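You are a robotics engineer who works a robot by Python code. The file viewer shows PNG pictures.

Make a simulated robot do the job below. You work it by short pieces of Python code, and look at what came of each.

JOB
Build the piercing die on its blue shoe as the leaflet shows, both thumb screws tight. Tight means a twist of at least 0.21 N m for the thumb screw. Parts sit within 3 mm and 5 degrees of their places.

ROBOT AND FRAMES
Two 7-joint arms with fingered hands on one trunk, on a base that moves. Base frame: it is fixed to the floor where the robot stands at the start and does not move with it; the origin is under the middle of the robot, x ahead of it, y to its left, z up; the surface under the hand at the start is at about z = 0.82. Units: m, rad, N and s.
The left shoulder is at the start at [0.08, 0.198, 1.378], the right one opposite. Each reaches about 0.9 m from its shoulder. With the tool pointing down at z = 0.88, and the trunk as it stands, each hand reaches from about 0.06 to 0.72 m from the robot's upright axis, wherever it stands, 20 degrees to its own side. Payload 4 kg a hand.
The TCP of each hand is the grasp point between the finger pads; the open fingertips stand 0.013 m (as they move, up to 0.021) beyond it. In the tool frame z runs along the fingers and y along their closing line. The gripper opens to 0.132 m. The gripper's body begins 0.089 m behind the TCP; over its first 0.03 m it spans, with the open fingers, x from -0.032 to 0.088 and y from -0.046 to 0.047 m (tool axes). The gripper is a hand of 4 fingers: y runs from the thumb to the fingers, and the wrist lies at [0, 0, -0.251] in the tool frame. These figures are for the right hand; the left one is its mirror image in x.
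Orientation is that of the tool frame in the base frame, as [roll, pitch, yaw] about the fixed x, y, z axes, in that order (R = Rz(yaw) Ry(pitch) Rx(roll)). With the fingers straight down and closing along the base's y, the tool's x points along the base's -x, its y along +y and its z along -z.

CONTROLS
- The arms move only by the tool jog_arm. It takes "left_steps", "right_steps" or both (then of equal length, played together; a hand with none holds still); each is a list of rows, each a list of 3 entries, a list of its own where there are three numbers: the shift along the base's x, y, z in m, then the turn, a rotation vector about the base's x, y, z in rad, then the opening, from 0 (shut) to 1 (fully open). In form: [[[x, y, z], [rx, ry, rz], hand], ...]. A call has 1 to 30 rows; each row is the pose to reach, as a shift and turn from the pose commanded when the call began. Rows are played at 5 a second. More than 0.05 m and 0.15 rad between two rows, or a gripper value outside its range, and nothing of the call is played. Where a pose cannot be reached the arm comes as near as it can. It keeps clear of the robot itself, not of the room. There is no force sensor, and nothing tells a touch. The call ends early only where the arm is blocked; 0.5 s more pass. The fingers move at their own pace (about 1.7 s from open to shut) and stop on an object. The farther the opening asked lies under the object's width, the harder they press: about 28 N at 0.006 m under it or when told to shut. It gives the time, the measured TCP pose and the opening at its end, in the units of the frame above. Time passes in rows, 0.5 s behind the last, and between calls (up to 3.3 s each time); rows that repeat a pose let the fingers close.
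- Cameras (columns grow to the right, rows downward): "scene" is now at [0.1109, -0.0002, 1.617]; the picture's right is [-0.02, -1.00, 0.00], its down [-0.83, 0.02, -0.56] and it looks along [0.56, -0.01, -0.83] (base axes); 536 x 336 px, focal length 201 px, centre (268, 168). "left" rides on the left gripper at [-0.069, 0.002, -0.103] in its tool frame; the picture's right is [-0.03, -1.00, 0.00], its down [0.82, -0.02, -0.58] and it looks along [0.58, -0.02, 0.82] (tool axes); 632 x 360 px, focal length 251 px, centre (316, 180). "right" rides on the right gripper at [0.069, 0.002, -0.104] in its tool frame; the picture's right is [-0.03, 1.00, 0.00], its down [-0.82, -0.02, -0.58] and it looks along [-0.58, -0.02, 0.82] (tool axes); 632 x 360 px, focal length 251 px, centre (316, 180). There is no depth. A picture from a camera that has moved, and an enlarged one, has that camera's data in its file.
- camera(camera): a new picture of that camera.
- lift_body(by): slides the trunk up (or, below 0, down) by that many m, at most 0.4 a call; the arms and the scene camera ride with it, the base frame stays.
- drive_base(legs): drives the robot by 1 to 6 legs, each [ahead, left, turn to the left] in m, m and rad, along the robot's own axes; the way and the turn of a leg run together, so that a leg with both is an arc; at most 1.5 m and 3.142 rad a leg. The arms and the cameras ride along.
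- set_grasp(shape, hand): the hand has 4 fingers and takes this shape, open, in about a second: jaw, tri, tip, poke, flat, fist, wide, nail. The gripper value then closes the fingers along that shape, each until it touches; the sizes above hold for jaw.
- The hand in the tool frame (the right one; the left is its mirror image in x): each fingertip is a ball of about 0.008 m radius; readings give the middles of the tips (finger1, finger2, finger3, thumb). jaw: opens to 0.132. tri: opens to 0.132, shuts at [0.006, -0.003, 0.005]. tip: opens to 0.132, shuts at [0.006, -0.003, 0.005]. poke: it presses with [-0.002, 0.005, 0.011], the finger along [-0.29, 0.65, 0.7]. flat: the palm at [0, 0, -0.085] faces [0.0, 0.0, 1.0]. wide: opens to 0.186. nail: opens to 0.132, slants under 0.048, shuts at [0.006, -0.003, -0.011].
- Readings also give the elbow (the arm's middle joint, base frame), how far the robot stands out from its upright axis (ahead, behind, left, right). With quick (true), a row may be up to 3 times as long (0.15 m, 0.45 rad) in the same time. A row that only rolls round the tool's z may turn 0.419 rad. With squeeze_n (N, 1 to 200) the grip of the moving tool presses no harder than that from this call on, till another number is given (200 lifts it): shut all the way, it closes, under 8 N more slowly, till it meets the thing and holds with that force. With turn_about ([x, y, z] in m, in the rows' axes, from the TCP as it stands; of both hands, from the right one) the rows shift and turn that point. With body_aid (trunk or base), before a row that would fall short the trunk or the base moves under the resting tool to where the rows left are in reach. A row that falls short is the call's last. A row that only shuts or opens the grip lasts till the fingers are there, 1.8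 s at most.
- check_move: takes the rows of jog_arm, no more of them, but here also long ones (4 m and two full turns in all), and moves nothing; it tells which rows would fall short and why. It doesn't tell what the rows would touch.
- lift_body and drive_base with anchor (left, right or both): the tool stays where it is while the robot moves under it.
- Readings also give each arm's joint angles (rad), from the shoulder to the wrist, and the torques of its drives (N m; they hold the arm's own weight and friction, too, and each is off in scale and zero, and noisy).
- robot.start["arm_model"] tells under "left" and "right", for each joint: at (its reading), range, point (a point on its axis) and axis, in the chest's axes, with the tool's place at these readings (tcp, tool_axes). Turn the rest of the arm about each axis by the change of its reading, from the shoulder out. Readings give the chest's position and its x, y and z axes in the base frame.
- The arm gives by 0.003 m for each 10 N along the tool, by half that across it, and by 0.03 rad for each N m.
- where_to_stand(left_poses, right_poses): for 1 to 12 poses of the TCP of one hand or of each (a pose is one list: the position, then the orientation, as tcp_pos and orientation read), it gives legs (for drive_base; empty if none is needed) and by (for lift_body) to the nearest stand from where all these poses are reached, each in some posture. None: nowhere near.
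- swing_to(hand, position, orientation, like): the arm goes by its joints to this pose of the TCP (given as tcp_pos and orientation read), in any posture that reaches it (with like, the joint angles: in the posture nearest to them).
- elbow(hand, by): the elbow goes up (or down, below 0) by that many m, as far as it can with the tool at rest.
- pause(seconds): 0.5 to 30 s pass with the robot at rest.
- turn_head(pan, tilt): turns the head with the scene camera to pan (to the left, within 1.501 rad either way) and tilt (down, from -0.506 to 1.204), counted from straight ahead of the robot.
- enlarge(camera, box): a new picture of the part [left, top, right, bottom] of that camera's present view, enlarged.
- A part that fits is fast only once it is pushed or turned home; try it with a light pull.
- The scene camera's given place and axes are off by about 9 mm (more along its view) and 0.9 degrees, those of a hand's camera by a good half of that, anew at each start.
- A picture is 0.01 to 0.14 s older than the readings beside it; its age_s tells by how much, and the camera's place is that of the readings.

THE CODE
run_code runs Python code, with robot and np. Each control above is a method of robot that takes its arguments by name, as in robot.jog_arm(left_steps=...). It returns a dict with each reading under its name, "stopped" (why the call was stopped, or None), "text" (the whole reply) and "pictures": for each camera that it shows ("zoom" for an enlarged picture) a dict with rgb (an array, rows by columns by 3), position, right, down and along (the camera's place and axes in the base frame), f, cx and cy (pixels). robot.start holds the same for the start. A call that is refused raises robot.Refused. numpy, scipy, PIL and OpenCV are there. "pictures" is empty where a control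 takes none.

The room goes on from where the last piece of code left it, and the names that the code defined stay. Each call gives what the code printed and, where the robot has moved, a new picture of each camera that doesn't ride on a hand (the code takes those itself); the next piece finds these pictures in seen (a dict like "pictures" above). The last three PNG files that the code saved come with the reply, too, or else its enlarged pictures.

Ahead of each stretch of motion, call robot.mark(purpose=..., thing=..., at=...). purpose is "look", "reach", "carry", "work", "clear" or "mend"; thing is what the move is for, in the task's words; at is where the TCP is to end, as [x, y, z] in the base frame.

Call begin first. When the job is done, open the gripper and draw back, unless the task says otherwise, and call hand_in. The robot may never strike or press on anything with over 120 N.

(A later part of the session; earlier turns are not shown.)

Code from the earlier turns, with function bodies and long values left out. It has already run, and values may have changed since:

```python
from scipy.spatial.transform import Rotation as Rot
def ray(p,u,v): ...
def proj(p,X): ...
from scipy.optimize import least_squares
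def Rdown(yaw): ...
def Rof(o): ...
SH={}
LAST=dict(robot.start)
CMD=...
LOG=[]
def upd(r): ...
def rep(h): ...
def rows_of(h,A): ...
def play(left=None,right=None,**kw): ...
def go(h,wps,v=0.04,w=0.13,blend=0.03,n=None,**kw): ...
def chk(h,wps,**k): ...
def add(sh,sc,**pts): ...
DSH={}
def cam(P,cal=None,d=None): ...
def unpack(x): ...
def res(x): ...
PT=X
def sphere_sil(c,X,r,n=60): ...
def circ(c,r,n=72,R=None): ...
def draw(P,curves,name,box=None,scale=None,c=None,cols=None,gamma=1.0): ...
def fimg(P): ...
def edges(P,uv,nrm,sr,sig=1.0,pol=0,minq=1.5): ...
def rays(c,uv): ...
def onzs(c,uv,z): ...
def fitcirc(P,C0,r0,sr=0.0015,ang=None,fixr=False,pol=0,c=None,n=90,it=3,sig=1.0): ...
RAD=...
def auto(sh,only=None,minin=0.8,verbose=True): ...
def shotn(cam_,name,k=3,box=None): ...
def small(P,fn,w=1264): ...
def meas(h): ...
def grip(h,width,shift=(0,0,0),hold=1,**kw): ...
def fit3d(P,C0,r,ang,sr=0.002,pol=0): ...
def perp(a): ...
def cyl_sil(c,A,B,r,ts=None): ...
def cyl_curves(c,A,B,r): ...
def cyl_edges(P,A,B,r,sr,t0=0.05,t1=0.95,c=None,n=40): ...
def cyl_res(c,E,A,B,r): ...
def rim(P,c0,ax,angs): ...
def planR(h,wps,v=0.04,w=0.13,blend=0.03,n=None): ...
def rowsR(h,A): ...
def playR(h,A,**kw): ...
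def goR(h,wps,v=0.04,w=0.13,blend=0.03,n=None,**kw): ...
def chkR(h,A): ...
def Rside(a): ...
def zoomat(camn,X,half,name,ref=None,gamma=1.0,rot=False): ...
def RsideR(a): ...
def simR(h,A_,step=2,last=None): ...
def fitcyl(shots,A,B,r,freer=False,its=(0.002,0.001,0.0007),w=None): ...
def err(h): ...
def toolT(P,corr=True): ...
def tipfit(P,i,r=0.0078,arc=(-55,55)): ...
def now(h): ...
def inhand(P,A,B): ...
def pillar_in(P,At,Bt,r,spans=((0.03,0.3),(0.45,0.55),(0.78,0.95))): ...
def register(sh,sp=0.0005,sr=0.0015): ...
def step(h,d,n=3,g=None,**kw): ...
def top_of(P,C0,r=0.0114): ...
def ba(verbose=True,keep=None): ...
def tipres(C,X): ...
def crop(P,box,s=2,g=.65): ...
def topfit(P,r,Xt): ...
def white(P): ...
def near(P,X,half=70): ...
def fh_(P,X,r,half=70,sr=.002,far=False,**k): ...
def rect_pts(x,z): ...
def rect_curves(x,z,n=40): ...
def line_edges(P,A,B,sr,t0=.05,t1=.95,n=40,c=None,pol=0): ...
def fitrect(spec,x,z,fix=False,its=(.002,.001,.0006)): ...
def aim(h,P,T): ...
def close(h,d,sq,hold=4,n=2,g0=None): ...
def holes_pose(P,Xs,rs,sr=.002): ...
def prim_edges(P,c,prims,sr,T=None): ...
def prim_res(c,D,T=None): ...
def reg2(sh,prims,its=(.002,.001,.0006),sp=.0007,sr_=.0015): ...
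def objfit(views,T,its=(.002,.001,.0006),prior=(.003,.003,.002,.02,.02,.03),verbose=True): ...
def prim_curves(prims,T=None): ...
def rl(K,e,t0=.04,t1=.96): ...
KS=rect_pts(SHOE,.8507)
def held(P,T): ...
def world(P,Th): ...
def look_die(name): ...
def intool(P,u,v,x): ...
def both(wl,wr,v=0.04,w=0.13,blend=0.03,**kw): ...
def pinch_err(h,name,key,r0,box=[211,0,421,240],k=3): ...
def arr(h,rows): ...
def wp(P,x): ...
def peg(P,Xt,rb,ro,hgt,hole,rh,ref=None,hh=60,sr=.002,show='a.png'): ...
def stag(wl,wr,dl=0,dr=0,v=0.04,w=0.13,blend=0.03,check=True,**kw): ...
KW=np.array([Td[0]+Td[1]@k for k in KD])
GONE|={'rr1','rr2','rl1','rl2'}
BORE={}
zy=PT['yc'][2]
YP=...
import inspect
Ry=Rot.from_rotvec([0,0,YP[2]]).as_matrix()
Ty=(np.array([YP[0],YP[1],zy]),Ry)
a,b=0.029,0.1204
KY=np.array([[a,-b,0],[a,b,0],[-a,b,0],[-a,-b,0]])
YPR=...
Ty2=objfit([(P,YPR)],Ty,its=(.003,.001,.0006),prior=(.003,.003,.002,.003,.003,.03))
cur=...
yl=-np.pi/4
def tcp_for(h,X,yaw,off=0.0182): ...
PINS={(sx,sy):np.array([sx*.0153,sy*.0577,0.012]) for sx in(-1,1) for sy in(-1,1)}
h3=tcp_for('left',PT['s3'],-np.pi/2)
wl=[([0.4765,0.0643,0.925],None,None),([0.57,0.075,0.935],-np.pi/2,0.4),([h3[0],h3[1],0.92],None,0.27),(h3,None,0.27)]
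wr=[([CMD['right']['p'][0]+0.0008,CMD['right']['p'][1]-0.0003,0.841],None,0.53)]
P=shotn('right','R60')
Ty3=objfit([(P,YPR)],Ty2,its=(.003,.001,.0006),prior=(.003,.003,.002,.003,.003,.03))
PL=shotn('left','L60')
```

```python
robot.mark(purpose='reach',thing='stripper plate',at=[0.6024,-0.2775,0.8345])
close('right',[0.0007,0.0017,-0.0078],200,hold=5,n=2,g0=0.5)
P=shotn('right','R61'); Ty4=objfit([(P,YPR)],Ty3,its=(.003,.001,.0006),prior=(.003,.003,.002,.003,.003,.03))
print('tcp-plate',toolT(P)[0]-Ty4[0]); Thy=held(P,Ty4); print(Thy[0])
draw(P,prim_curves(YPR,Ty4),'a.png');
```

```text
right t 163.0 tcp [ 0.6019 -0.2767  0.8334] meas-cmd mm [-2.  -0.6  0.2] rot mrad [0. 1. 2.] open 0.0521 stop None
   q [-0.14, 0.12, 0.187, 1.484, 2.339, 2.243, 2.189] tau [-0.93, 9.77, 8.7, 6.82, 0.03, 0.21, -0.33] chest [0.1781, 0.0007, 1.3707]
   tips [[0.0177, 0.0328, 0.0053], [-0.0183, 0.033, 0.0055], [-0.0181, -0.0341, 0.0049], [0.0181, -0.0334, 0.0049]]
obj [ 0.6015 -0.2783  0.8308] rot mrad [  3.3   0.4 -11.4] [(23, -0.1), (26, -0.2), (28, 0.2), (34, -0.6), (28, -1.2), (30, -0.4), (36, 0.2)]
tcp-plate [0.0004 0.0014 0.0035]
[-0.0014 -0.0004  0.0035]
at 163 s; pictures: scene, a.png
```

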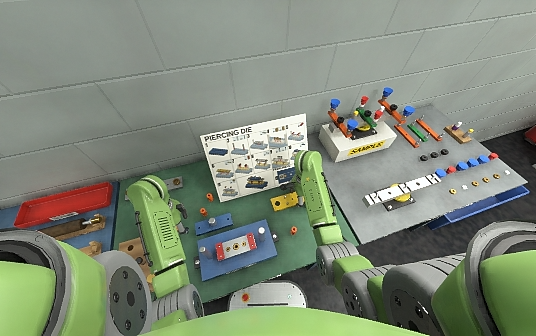

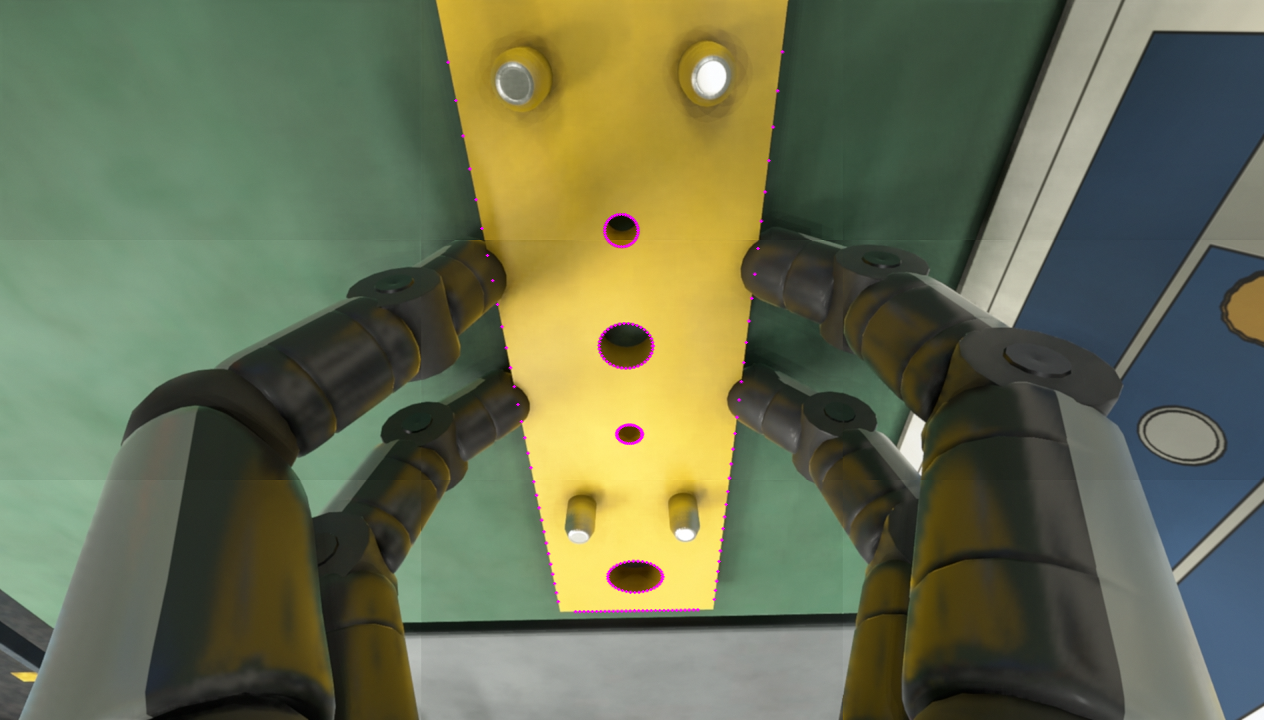

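```python
robot.mark(purpose='carry',thing='stripper plate',at=[0.4756,0.0262,0.99])
GONE|={'yb','yc','ys1','ys2'}
step('right',[0,0,0.015],4)
P=shotn('right','R62'); Ty5=objfit([(P,YPR)],world(P,Thy),its=(.003,.001,.0006),prior=(.003,.003,.003,.03,.03,.03))
Th2=held(P,Ty5); print(Th2[0], Rot.from_matrix(Th2[1]@Thy[1].T).as_rotvec(), LAST['right_fingertips'])
draw(P,prim_curves(YPR,Ty5),'a.png');
```

```text
right t 164.7 tcp [ 0.6023 -0.2755  0.8493] meas-cmd mm [-1.6  0.6  1.1] rot mrad [ 2.  3. -0.] open 0.0519 stop None
   q [-0.141, 0.108, 0.223, 1.504, 2.285, 2.327, 2.136] tau [-1.31, 14.72, 14.52, 10.74, -0.09, 0.23, -0.36] chest [0.1808, 0.0, 1.3703]
obj [ 0.6026 -0.2779  0.8458] rot mrad [  8.4   2.8 -11.4] [(23, -0.1), (21, -0.1), (27, 0.2), (37, -0.6), (33, -1.0), (32, -0.4), (35, 0.2)]
[-0.0015 -0.0003  0.0039] [0.0012 0.0035 0.0008] [[0.0177, 0.0328, 0.0053], [-0.0183, 0.033, 0.0055], [-0.0181, -0.0341, 0.0049], [0.0181, -0.0334, 0.0049]]
at 165 s; pictures: scene, a.png
```

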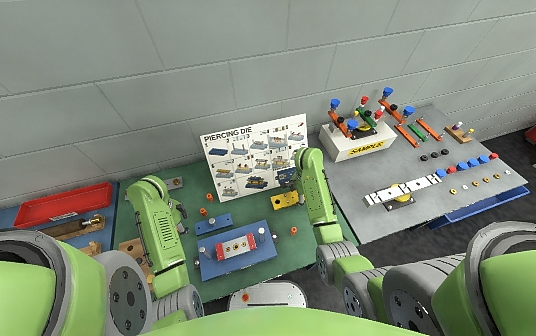

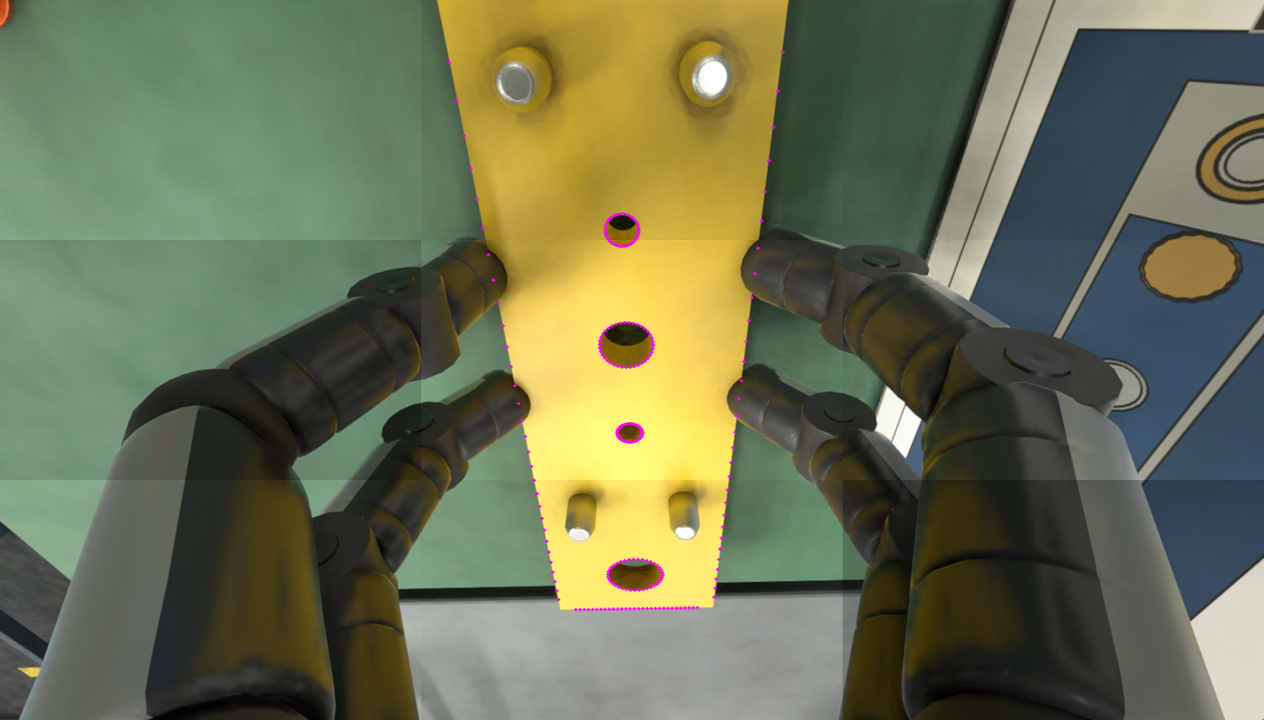

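```python
Thy=Th2
S=zoomat('scene',np.array([0.4756,0.0262,0.89]),32,None); S['name']='S62'; SH['S62']=S
print(S['rgb'].shape,S['f'])
PTOP={'B':np.array([0.4758,-0.0717,0.9565]),'S':np.array([0.4756,0.1241,0.9565])}
prS=[rl(KS,0,.05,.95),rl(KS,1,.05,.95),rl(KS,2,.05,.95),rl(KS,3,.05,.95),BORE['Dl'],BORE['Dr'],BORE['Dc']]
draw(S,prim_curves(prS)+[circ(PTOP['B'],.0094,40),circ(PTOP['S'],.0075,40)],'a.png');
```

```text
(336, 536, 3) 1053.7
at 165 s; pictures: a.png
```

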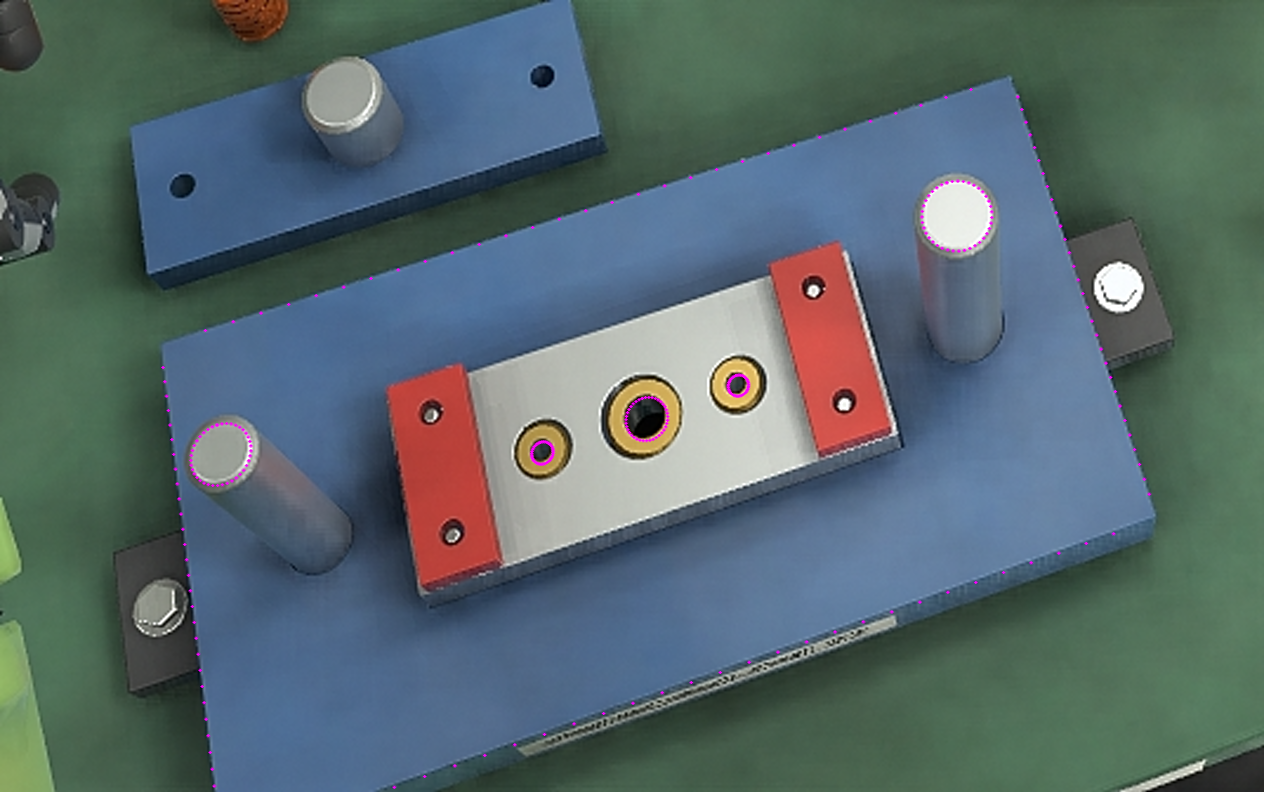

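```python
reg2('S62',[rl(KS,0,.05,.95),rl(KS,1,.05,.7),rl(KS,3,.05,.95),BORE['Dl'],BORE['Dr'],BORE['Dc']],(.002,.0015,.001),sp=.002,sr_=.002)
for k,r0 in(('B',.0094),('S',.0075)):
    f=fitcirc(S,PTOP[k],r0,.0012); print(k,np.round((f['C']-PTOP[k])*1e3,2),f['r'],f['inl'])
    f=fitcirc(S,PTOP[k]-[0,0,.003],r0+.002,.001,ang=(-60,60),fixr=True); print(k,np.round((f['C']-PTOP[k])*1e3,2),f['r'],f['inl'])
# plate yaw in hand
print(Rot.from_matrix(Rdown(1.5*np.pi)@Thy[1]).as_euler('xyz'), Rdown(1.5*np.pi)@Thy[0])
yawY=1.5*np.pi+0.001-(Rot.from_matrix(Rdown(1.5*np.pi)@Thy[1]).as_euler('xyz')[2]%(2*np.pi)-np.pi); print(yawY-1.5*np.pi)
ctr=(PTOP['B']+PTOP['S'])/2
Ty_t=ctr-Rdown(yawY)@Thy[0]; Ty_t[2]=0.982; print(Ty_t)
c=CMD['right']
wr=[([c['p'][0]-0.005,c['p'][1],0.92],c['yaw']+0.15,None),([0.565,-0.235,0.995],c['yaw']+0.9,None),([Ty_t[0]+0.005,Ty_t[1]-0.02,0.997],yawY-0.15,None),(Ty_t,yawY,None)]
print(chk('right',wr,v=0.03,w=0.13))
```

```text
reg2 S62 [ 3.6  1.2 -0.9  1.  -3.6  1.3] 0 [(27, 0.3), (30, 0.1), (28, -0.3), (40, -0.0), (34, -0.2), (37, 0.1)]
B [-0.85 -0.65  0.  ] 0.009449987132146731 0.9333333333333333
B [-1.91 -0.18 -3.  ] 0.0114 0.475
S [-0.54  0.15  0.  ] 0.007184359395497383 0.8222222222222222
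S [-1.19 -0.95 -3.  ] 0.0095 0.675
[ 0.0054 -0.0002  3.1382] [ 0.0003  0.0015 -0.0039]
0.004440614449233493
[0.4754 0.0247 0.982 ]
27 every row is in reach
every row is in reach
right fingertips at the last pose, as now bent (base frame): [[0.441, 0.006, 0.978], [0.441, 0.042, 0.978], [0.508, 0.042, 0.978], [0.508, 0.007, 0.978]]
at 165 s; pictures: scene
```

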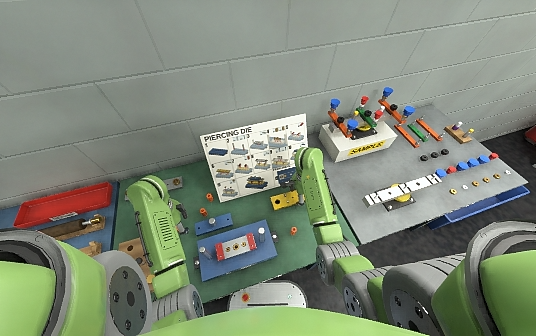

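```python
go('right',wr,v=0.03,w=0.13)
P=shotn('right','R63'); small(P,'b.png')
S=zoomat('scene',np.array([0.4756,0.0262,0.93]),40,'c.png'); S['name']='S63'; SH['S63']=S
Tw=objfit([(P,YPR)],world(P,Thy),its=(.002,.001,.0006),prior=(.003,.003,.003,.03,.03,.03)); print(held(P,Tw)[0])
draw(P,prim_curves([rl(KS,e) for e in range(4)])+prim_curves(YPR,Tw),'a.png');
```

```text
right t 170.6 tcp [0.4739 0.0238 0.9795] meas-cmd mm [-1.5 -0.9 -2.5] rot mrad [-2.  1. -2.] open 0.0001 stop None
   q [-1.004, -0.548, 1.454, 1.042, 2.124, 2.538, -0.311] tau [-0.76, 7.42, 12.35, 7.49, 0.0, 0.1, -0.37] chest [0.1779, 0.0012, 1.3733]
obj [0.4768 0.0241 0.9782] rot mrad [ 145.6   21.3 3137.4] [(13, -0.0), (9, -0.4), (8, 0.5), (12, -0.1)]
[-0.0008 -0.0018  0.0036]
at 171 s; pictures: scene, b.png, c.png, a.png
```

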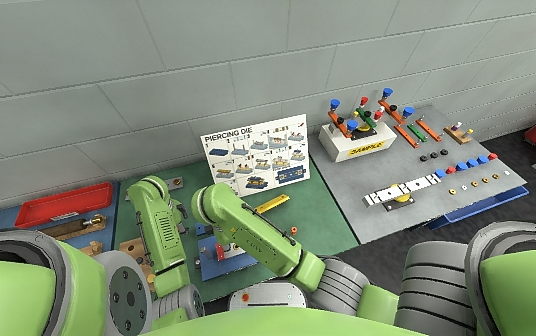

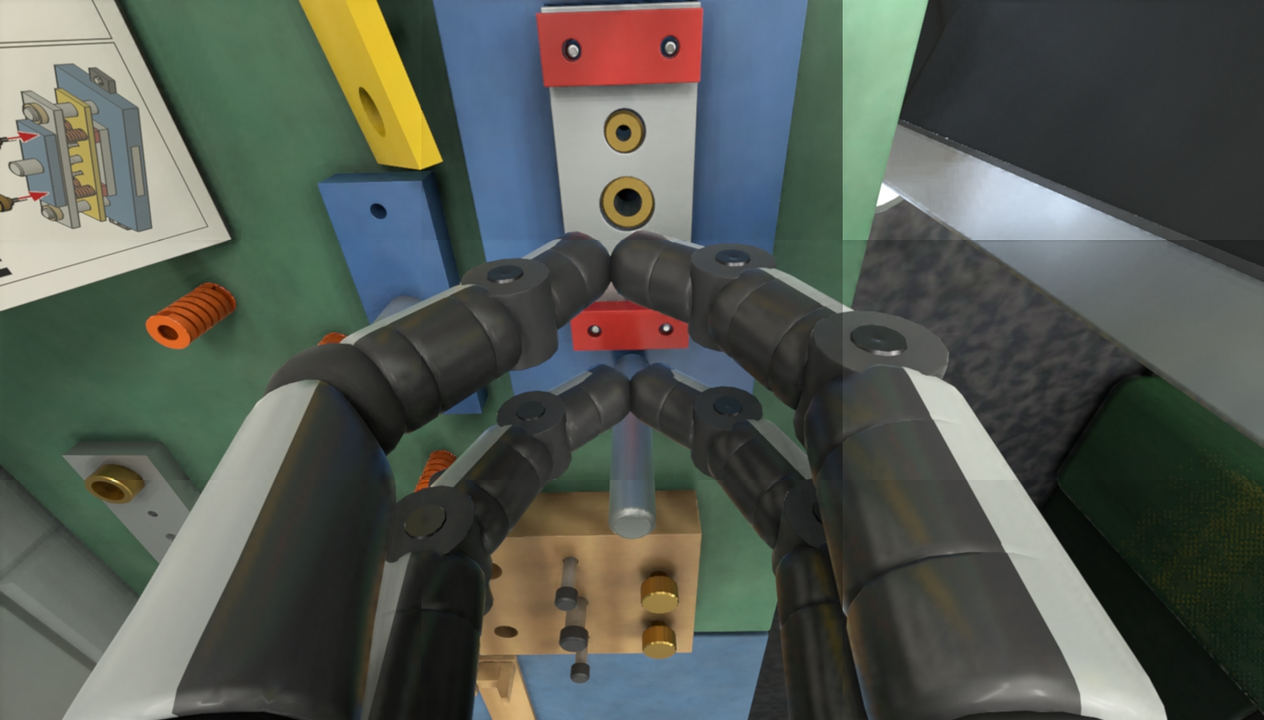

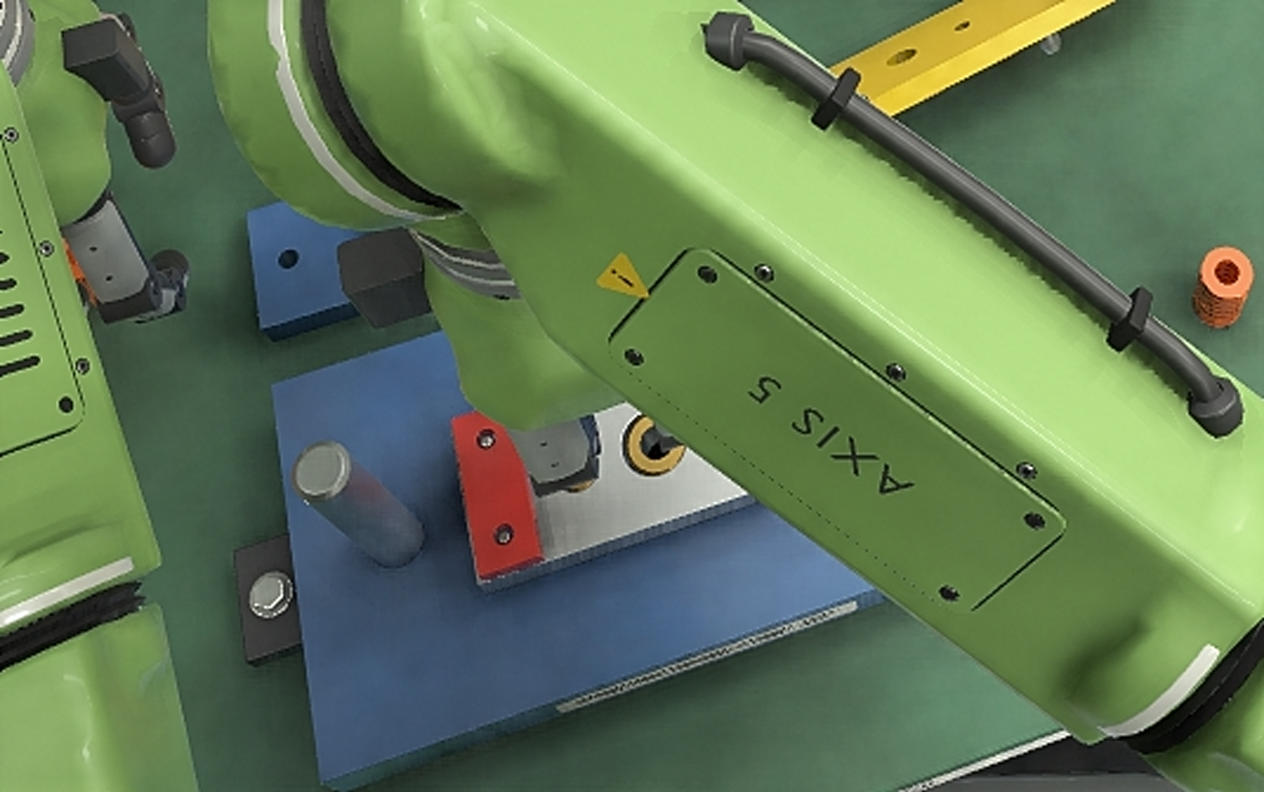

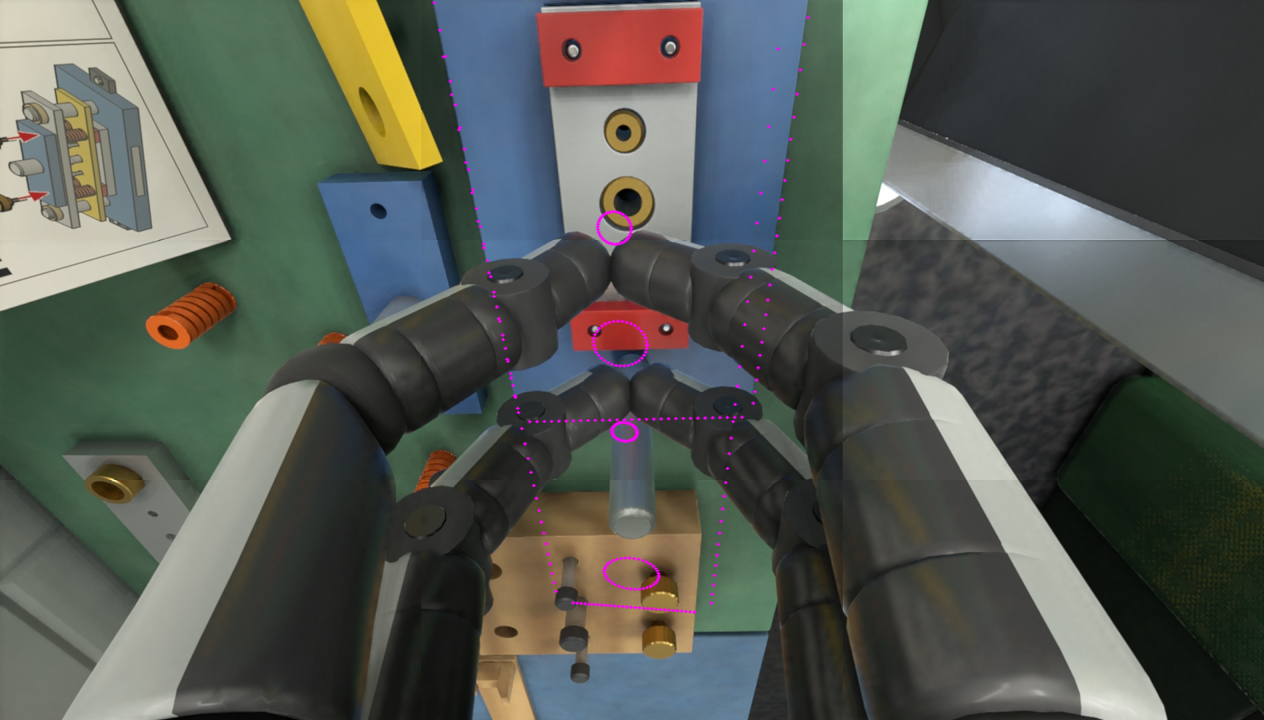

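```python
S=zoomat('scene',np.array([0.61,-0.12,0.84]),30,'a.png'); S['name']='S64'; SH['S64']=S
PL=shotn('left','L64'); small(PL,'b.png')
draw(SH['R63'],[],'c.png',box=[300,0,900,450]);
print(LOG[-1].keys())
```

```text
dict_keys(['stopped', 'time', 'left_tcp_pos', 'left_orientation', 'left_opening', 'left_shape', 'left_fingertips', 'left_joint angles', 'left_joint torques', 'left_elbow', 'right_tcp_pos', 'right_orientation', 'right_opening', 'right_shape', 'right_fingertips', 'right_joint angles', 'right_joint torques', 'right_elbow', "right joints allow a turn about the tool's z of", 'trunk travel left (down, up)', 'robot x, y, heading', 'stands out', 'chest position', 'chest axes', 'head pan, tilt'])
at 171 s; pictures: a.png, b.png, c.png
```

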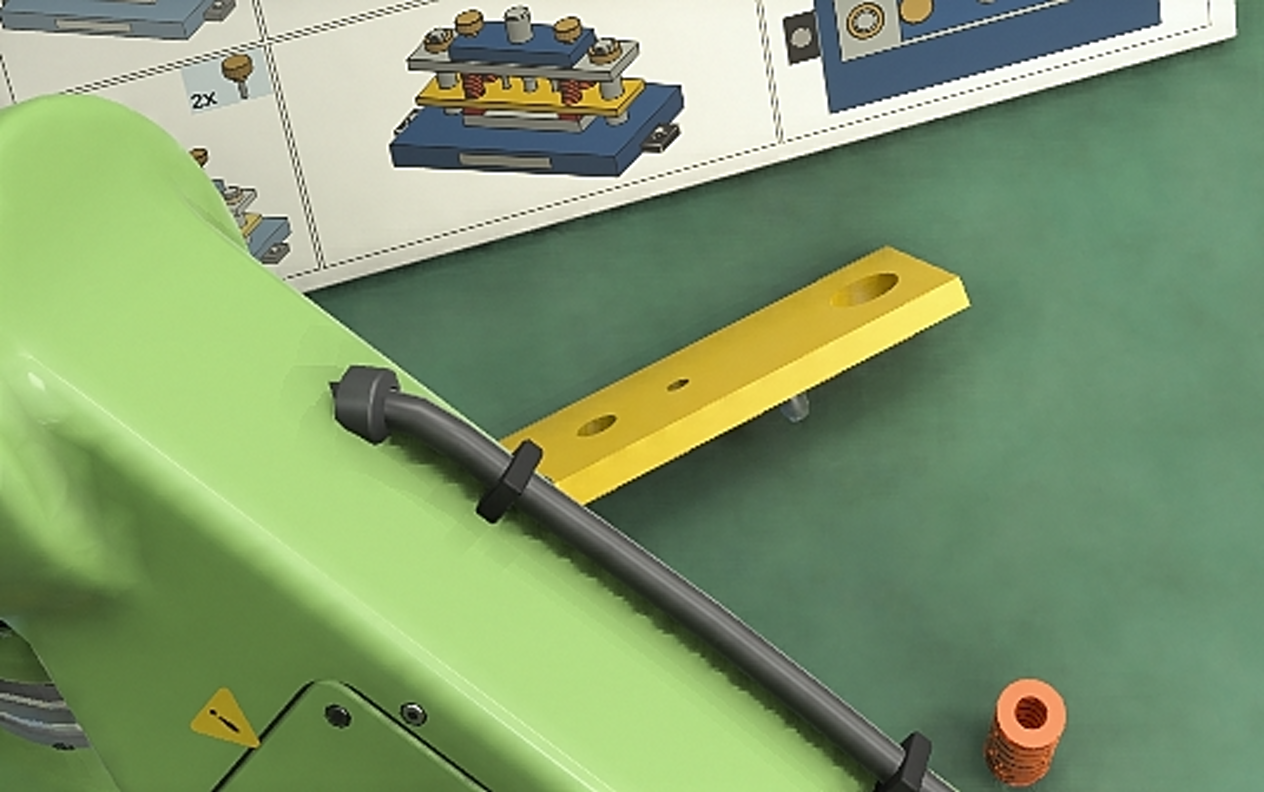

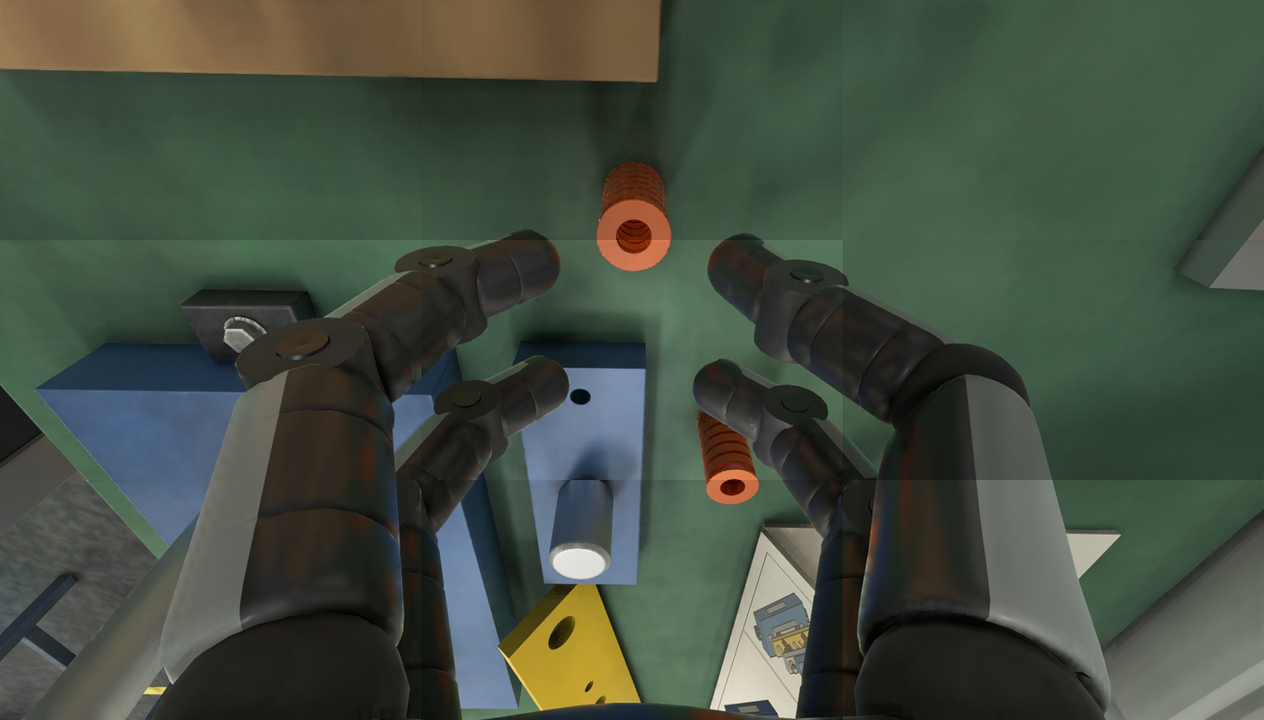

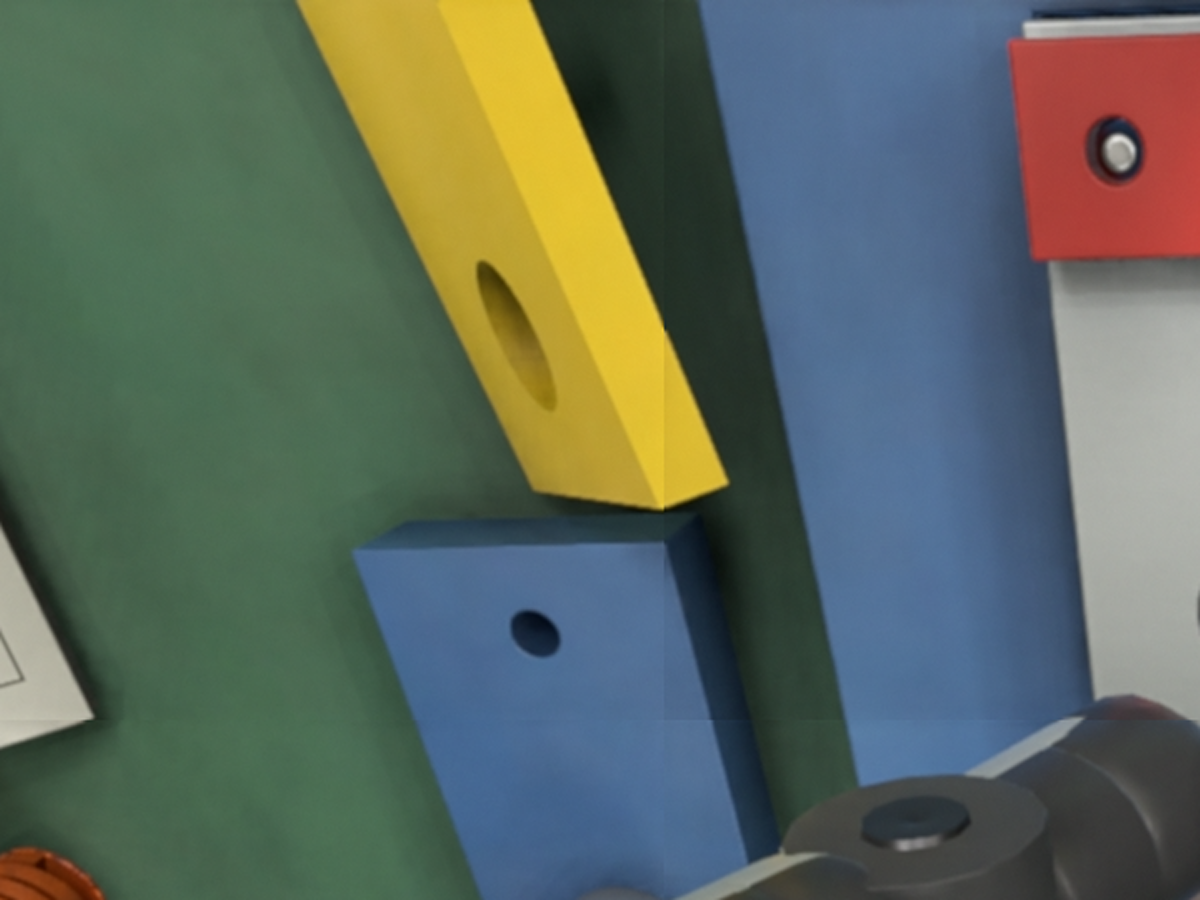

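```python
prR=[rl(KS,0,.3,.7),rl(KS,2,.3,.7),BORE['Dr'],BORE['Dc'],rl(KW,0,.2,.55),rl(KW,2,.2,.55)]
reg2('R63',prR,(.003,.0015,.0007),sp=.0015)
S=SH['S64']; DSH['S64']=DSH['S62'].copy()
PR=SH['R63']
# plate frame: x across, y along (+y = big hole end), z = pin side, origin on pin face
sc=1264/536
obs=[(PR,(631,255),(1,-1,-1)),(PR,(664,242),(1,-1,0)),(PR,(567.5,245.5),(-1,-1,-1)),(S,(888/sc,246/sc),(-1,1,-1)),(S,(959/sc,277/sc),(1,1,-1)),(S,(970/sc,305/sc),(1,1,0))]
best=None
for sg in(1,-1):
  for tr in range(12):
    R0=Rot.random(random_state=tr)
    def f(x):
        R=(Rot.from_rotvec(x[3:])*R0).as_matrix()
        return np.concatenate([proj(cam(p),x[:3]+R@(np.array(k)*[.029*sg,.1204,.010]))-uv for p,uv,k in obs])
    s=least_squares(f,[0.6,-0.1,0.845,0,0,0],x_scale=[.01]*3+[.1]*3)
    if best is None or s.cost<best[0]: best=(s.cost,sg,s.x[:3],(Rot.from_rotvec(s.x[3:])*R0).as_matrix())
print(best)
Tf=(best[2],best[3])
def boxP(a=.029,b=.1204,t=.010):
    out=[]
    for z in(0,-t):
        K=np.array([[a,-b,z],[a,b,z],[-a,b,z],[-a,-b,z]]); out+=[('l',K[i],K[(i+1)%4],0,1) for i in range(4)]
    return out
UND=[('c',[0,.098,-.01],.0116),('c',[0,-.098,-.01],.0097),('c',[0,0,-.01],.0065),('c',[0,.029,-.01],.0035),('c',[0,-.029,-.01],.0035)]
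cu=prim_curves(boxP()+UND,Tf)+[np.array([Tf[0]+Tf[1]@p for p in PINS.values()])]
draw(S,cu,'a.png'); draw(PR,cu+[circ(PT['tr'],.0033,20)],'b.png',box=[300,0,900,450]); draw(SH['L64'],cu+[circ(PT['tl'],.0033,20)],'c.png',box=[600,500,1200,1080])
print(KS)
for e in LOG:
    for h in('left','right'):
        t=np.array(e.get(h+'_fingertips',[[0,0,0]]*4))
        if 60<e['time']<110 and np.all(np.abs(t[:,1])>0.029) and np.all(np.abs(t[:,1])<0.038): print(e['time'],h,e[h+'_opening'],t[:,1],t[:,2],e[h+'_tcp_pos'])
```

```text
reg2 R63 [ 1.6  0.2 -0.5 -0.3 -2.  -3. ] 0 [(23, -0.0), (22, -0.2), (33, -0.0), (35, 0.3), (27, 0.1), (20, 0.2)]
(np.float64(0.2744844594384381), -1, array([ 0.5928, -0.1072,  0.8401]), array([[ 0.6528,  0.1856, -0.7344],
       [ 0.1214, -0.9826, -0.1404],
       [-0.7477,  0.0025, -0.664 ]]))
[[ 0.5456 -0.1085  0.8507]
 [ 0.5453  0.1612  0.8507]
 [ 0.4057  0.161   0.8507]
 [ 0.4059 -0.1087  0.8507]]
86.1 left 0.0501 [ 0.0334  0.0334 -0.0327 -0.0317] [0.0054 0.0044 0.0052 0.0045] [0.7088, 0.3827, 0.8394]
87.2 left 0.0501 [ 0.0334  0.0334 -0.0327 -0.0317] [0.0054 0.0044 0.0052 0.0045] [0.706, 0.3814, 0.8569]
91.9 left 0.05 [ 0.0334  0.0334 -0.0327 -0.0317] [0.0054 0.0044 0.0052 0.0045] [0.4738, 0.0284, 0.8818]
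92.9 left 0.05 [ 0.0334  0.0334 -0.0327 -0.0317] [0.0054 0.0044 0.0052 0.0045] [0.4767, 0.0249, 0.8744]
93.7 left 0.05 [ 0.0334  0.0334 -0.0327 -0.0317] [0.0054 0.0044 0.0052 0.0045] [0.4761, 0.0264, 0.8722]
94.6 left 0.05 [ 0.0334  0.0334 -0.0327 -0.0317] [0.0054 0.0044 0.0052 0.0045] [0.4747, 0.0257, 0.8688]
95.5 left 0.05 [ 0.0334  0.0334 -0.0327 -0.0317] [0.0054 0.0044 0.0052 0.0045] [0.4744, 0.0267, 0.865]
at 171 s; pictures: a.png, b.png, c.png
```

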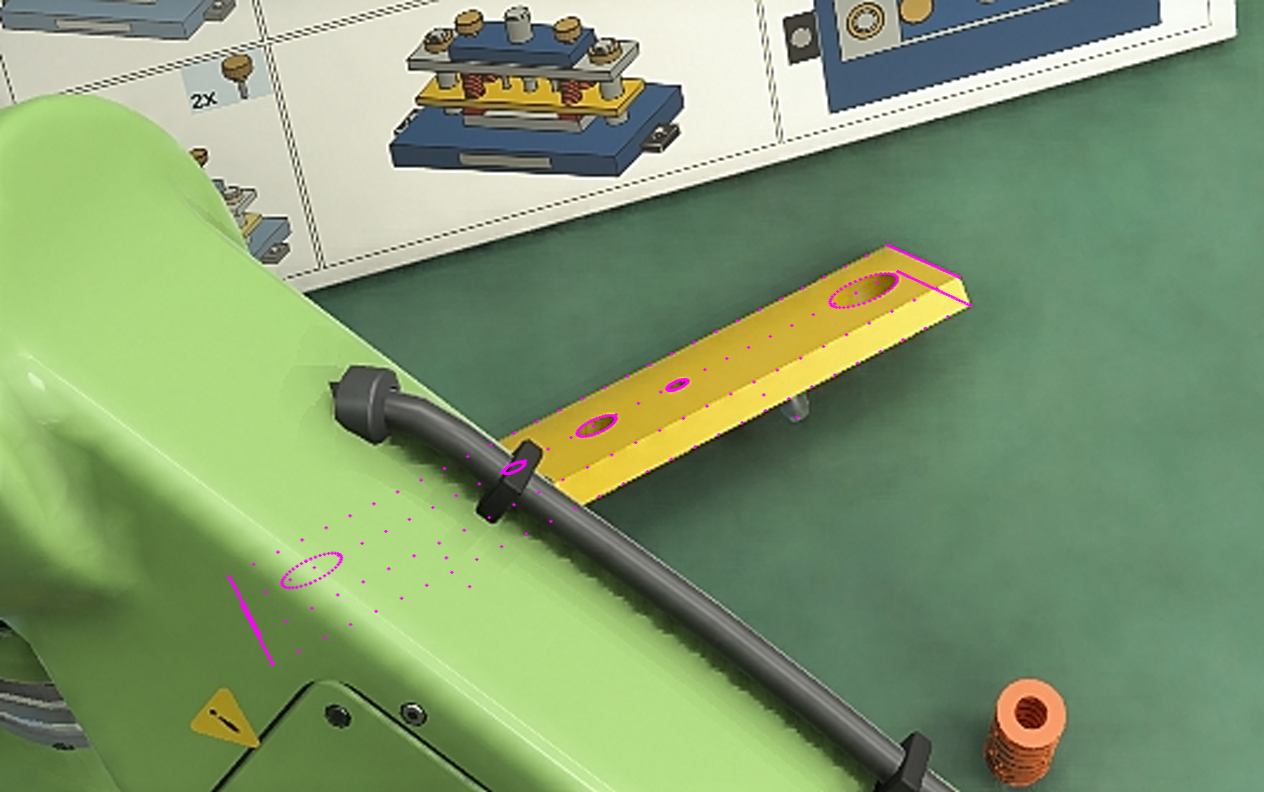

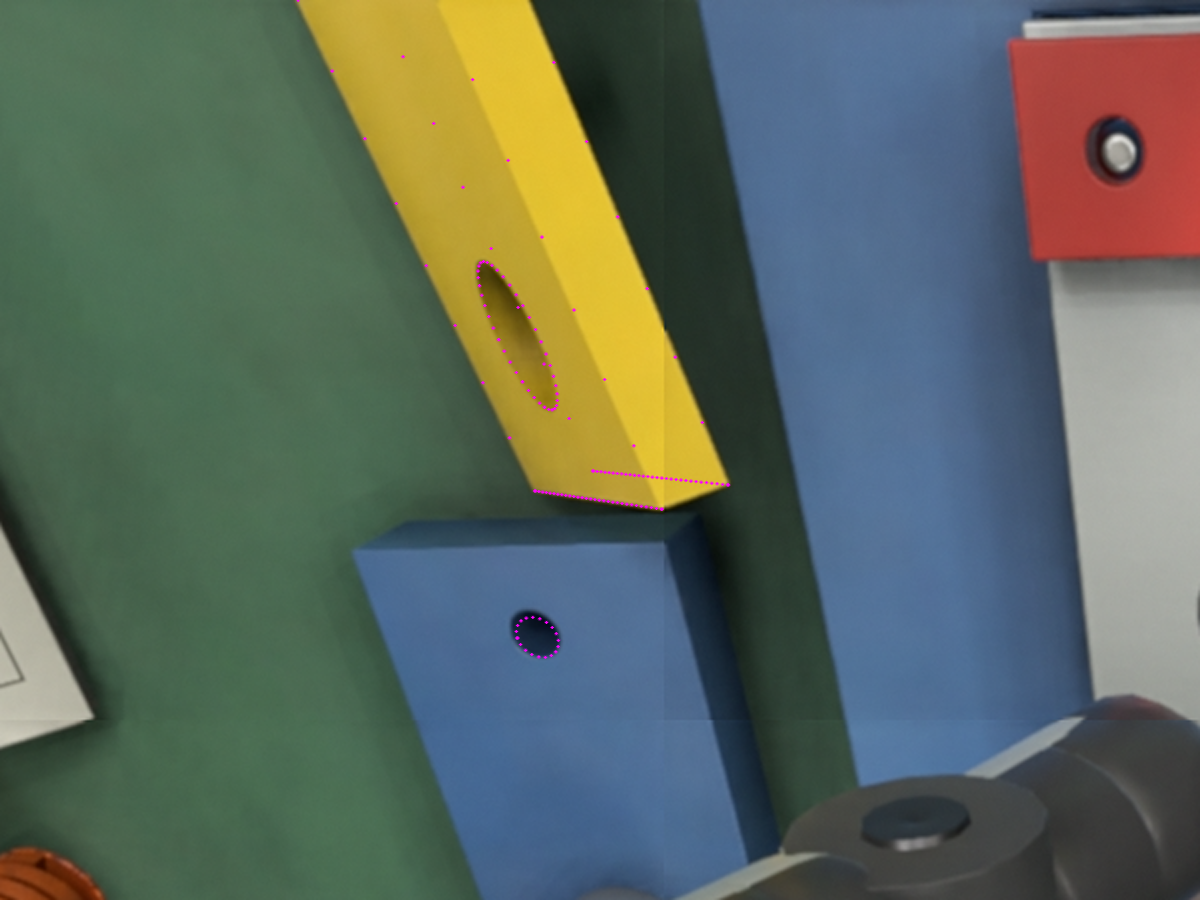

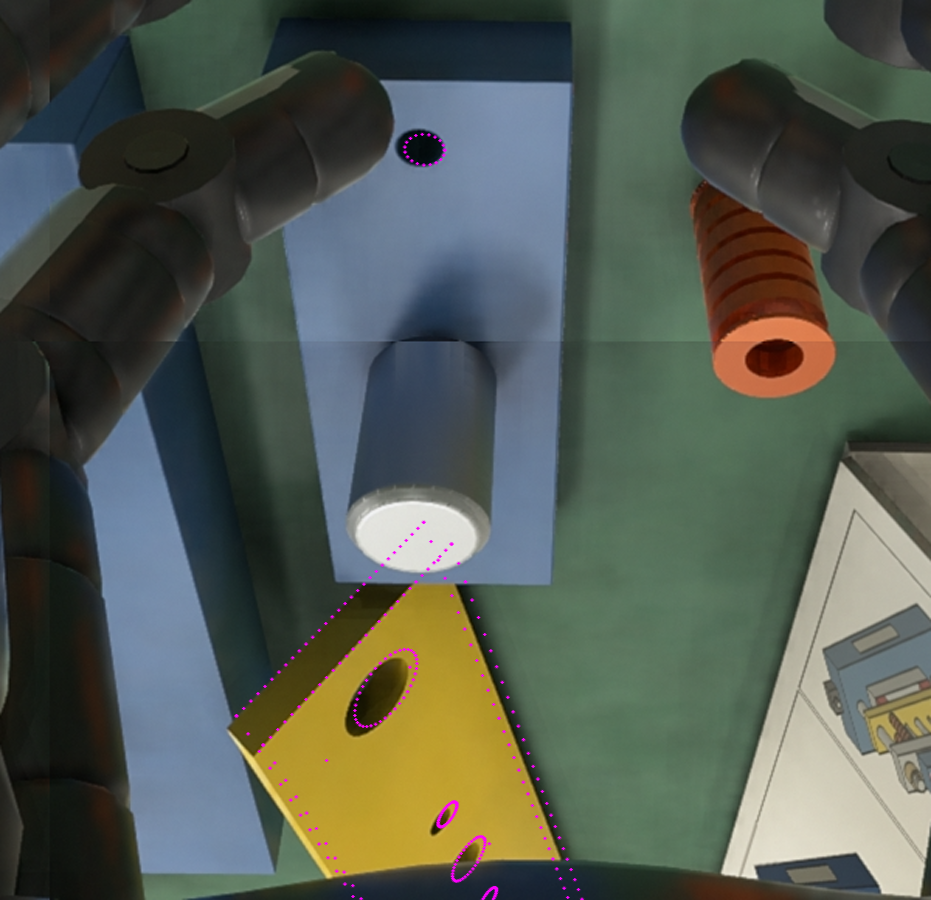

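```python
ZT=0.8207
def f(x):
    R=Rot.from_rotvec(x[3:]).as_matrix()@Tf[1]; 
    r=[proj(cam(p),x[:3]+R@(np.array(k)*[-.029,.1204,.010]))-uv for p,uv,k in obs]
    r.append(np.array([(x[:3]+R@[.029,s*.12,0])[2]-ZT for s in(-1,1)])*1e4)
    return np.concatenate(r)
s=least_squares(f,np.r_[Tf[0],0,0,0],x_scale=[.01]*3+[.1]*3); Tf=(s.x[:3],Rot.from_rotvec(s.x[3:]).as_matrix()@Tf[1]); print(Tf,s.cost)
O=Tf[0]+Tf[1]@[.029,0,0]; el=Tf[1][:,1].copy(); el[2]=0; el/=np.linalg.norm(el); eu=np.array([-el[1],el[0],0]); ez=np.array([0,0,1.])
yawF=np.arctan2(el[1],el[0])+2*np.pi; print(O,el,eu,yawF-1.5*np.pi)
gap=0.033; hs=(gap+0.0156)/2
tcpU=lambda ub,zb: O+eu*(ub+hs)+ez*(zb+0.005)
A=tcpU(-0.054,0.066); print(A)
robot.mark(purpose='mend',thing='fallen stripper plate',at=[float(x) for x in A])
wr=[([0.55,-0.01,0.99],None,gap/0.132),([A[0],A[1],0.96],yawF,None),(A,None,None)]
chk('right',wr); go('right',wr,v=0.035)
P=shotn('right','R65'); print(LAST['right_fingertips'])
cu=prim_curves(boxP()+UND,Tf); draw(P,cu+prim_curves([rl(KS,0),rl(KS,3)]),'a.png');
```

```text
(array([ 0.5919, -0.1076,  0.8424]), array([[ 0.6512,  0.1875, -0.7354],
       [ 0.1243, -0.9823, -0.1404],
       [-0.7486, -0.    , -0.663 ]])) 2.9180544638767327
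[ 0.6108 -0.104   0.8207] [ 0.1875 -0.9823  0.    ] [0.9823 0.1875 0.    ] 0.18861723102061045
[ 0.5816 -0.1095  0.8917]
8 every row is in reach
right t 173.0 tcp [ 0.5808 -0.1097  0.8917] meas-cmd mm [-0.8 -0.2  0. ] rot mrad [-4. -0.  0.] open 0.0336 stop None
   q [-0.56, -0.353, 1.178, 0.913, 2.388, 2.157, -0.677] tau [-0.79, 8.6, 12.68, 7.76, 0.02, 0.13, -0.31] chest [0.1772, 0.002, 1.3733]
[[0.018, 0.0243, 0.0049], [-0.0189, 0.0245, 0.0051], [-0.0182, -0.0251, 0.0052], [0.0178, -0.0243, 0.0051]]
at 173 s; pictures: scene, a.png
```

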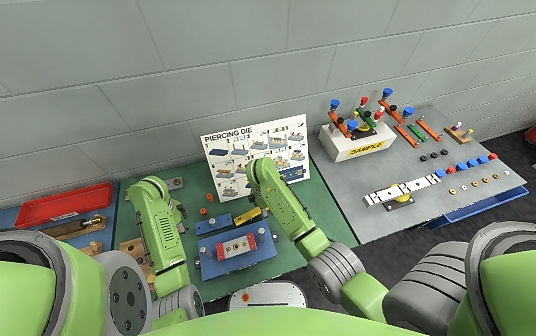

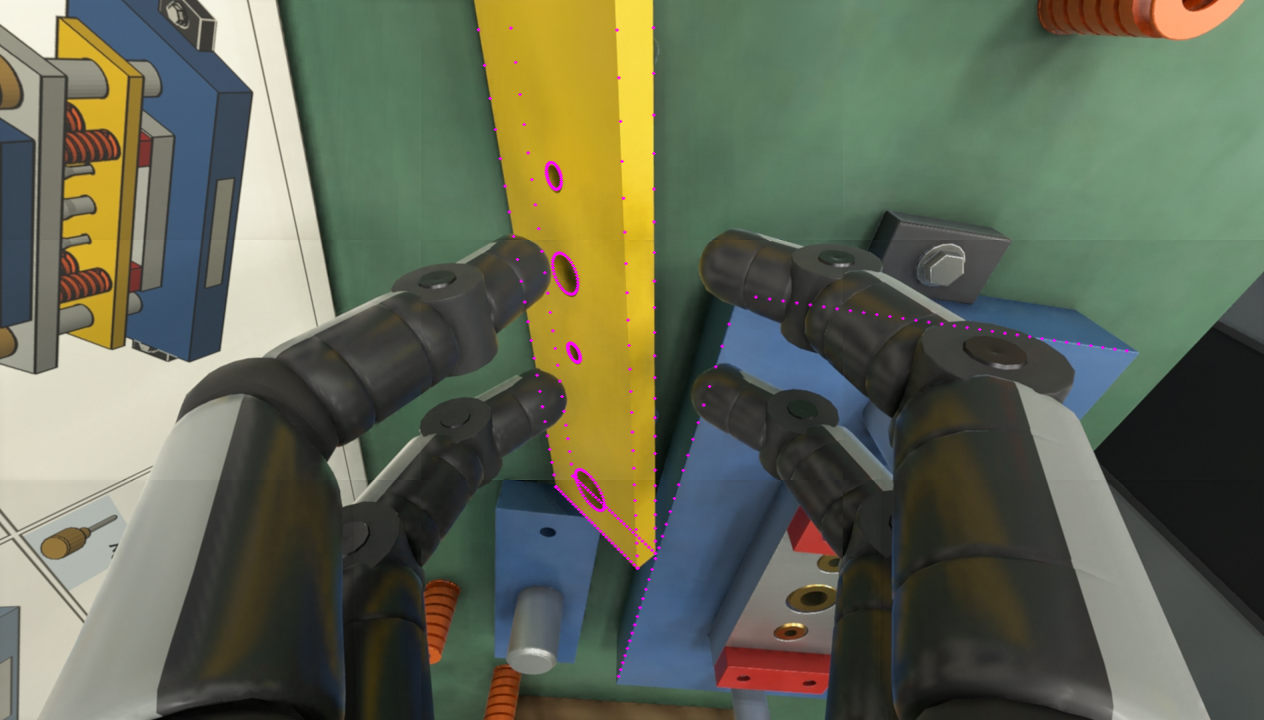

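```python
pf=[('l',[-.029,-.1204,0],[-.029,.1204,0],.05,.7),('l',[-.029,-.1204,-.01],[-.029,.1204,-.01],.05,.7),('l',[.029,-.1204,-.01],[.029,.1204,-.01],.55,.75),UND[1],UND[2],UND[3],UND[4]]
Tf2=objfit([(P,pf[:3])],Tf,its=(.002,.001),prior=(.002,.0005,.0005,.002,.01,.01)); print(Tf2[0]-Tf[0])
t,R=toolT(P); c=cam(P)
def on_toolx(P,uv,x):
    t,R=toolT(P); c=cam(P); d=R.T@ray(c,uv); o=R.T@(c['position']-t); return o+d*(x-o[0])/d[0]
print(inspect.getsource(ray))
for uv in[(437,280),(835,258),(995,350)]: print(on_toolx(P,np.array(uv)*1.5,0.018+0.0105))
print(t-A)
```

```text
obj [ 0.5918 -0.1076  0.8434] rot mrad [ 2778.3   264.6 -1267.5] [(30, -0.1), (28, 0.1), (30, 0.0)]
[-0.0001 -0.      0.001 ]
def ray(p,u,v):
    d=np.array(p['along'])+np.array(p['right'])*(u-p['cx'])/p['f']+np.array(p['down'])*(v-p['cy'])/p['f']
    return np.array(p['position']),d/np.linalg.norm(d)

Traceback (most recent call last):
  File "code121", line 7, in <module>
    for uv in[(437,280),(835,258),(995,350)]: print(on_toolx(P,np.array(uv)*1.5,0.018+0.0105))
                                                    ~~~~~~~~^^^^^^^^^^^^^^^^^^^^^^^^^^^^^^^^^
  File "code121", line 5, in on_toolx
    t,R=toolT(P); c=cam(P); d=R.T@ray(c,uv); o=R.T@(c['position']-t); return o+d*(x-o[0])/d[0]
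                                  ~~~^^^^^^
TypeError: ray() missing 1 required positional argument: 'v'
at 173 s; pictures: none, as the robot has not moved
```

```python
def on_toolx(P,uv,x):
    t,R=toolT(P); c=cam(P); o,d=ray(c,*uv); d=R.T@d; o=R.T@(o-t); return o+d*(x-o[0])/d[0]
for uv in[(437,280),(835,258),(995,350)]: print(on_toolx(P,np.array(uv)*1.5,0.018+0.0105))
print(t-A)
```

```text
[ 0.0285 -0.0315 -0.0197]
[ 0.0285  0.0377 -0.0152]
[ 0.0285  0.0482 -0.0449]
[-0.0012 -0.0003  0.    ]
at 173 s; pictures: none, as the robot has not moved
```

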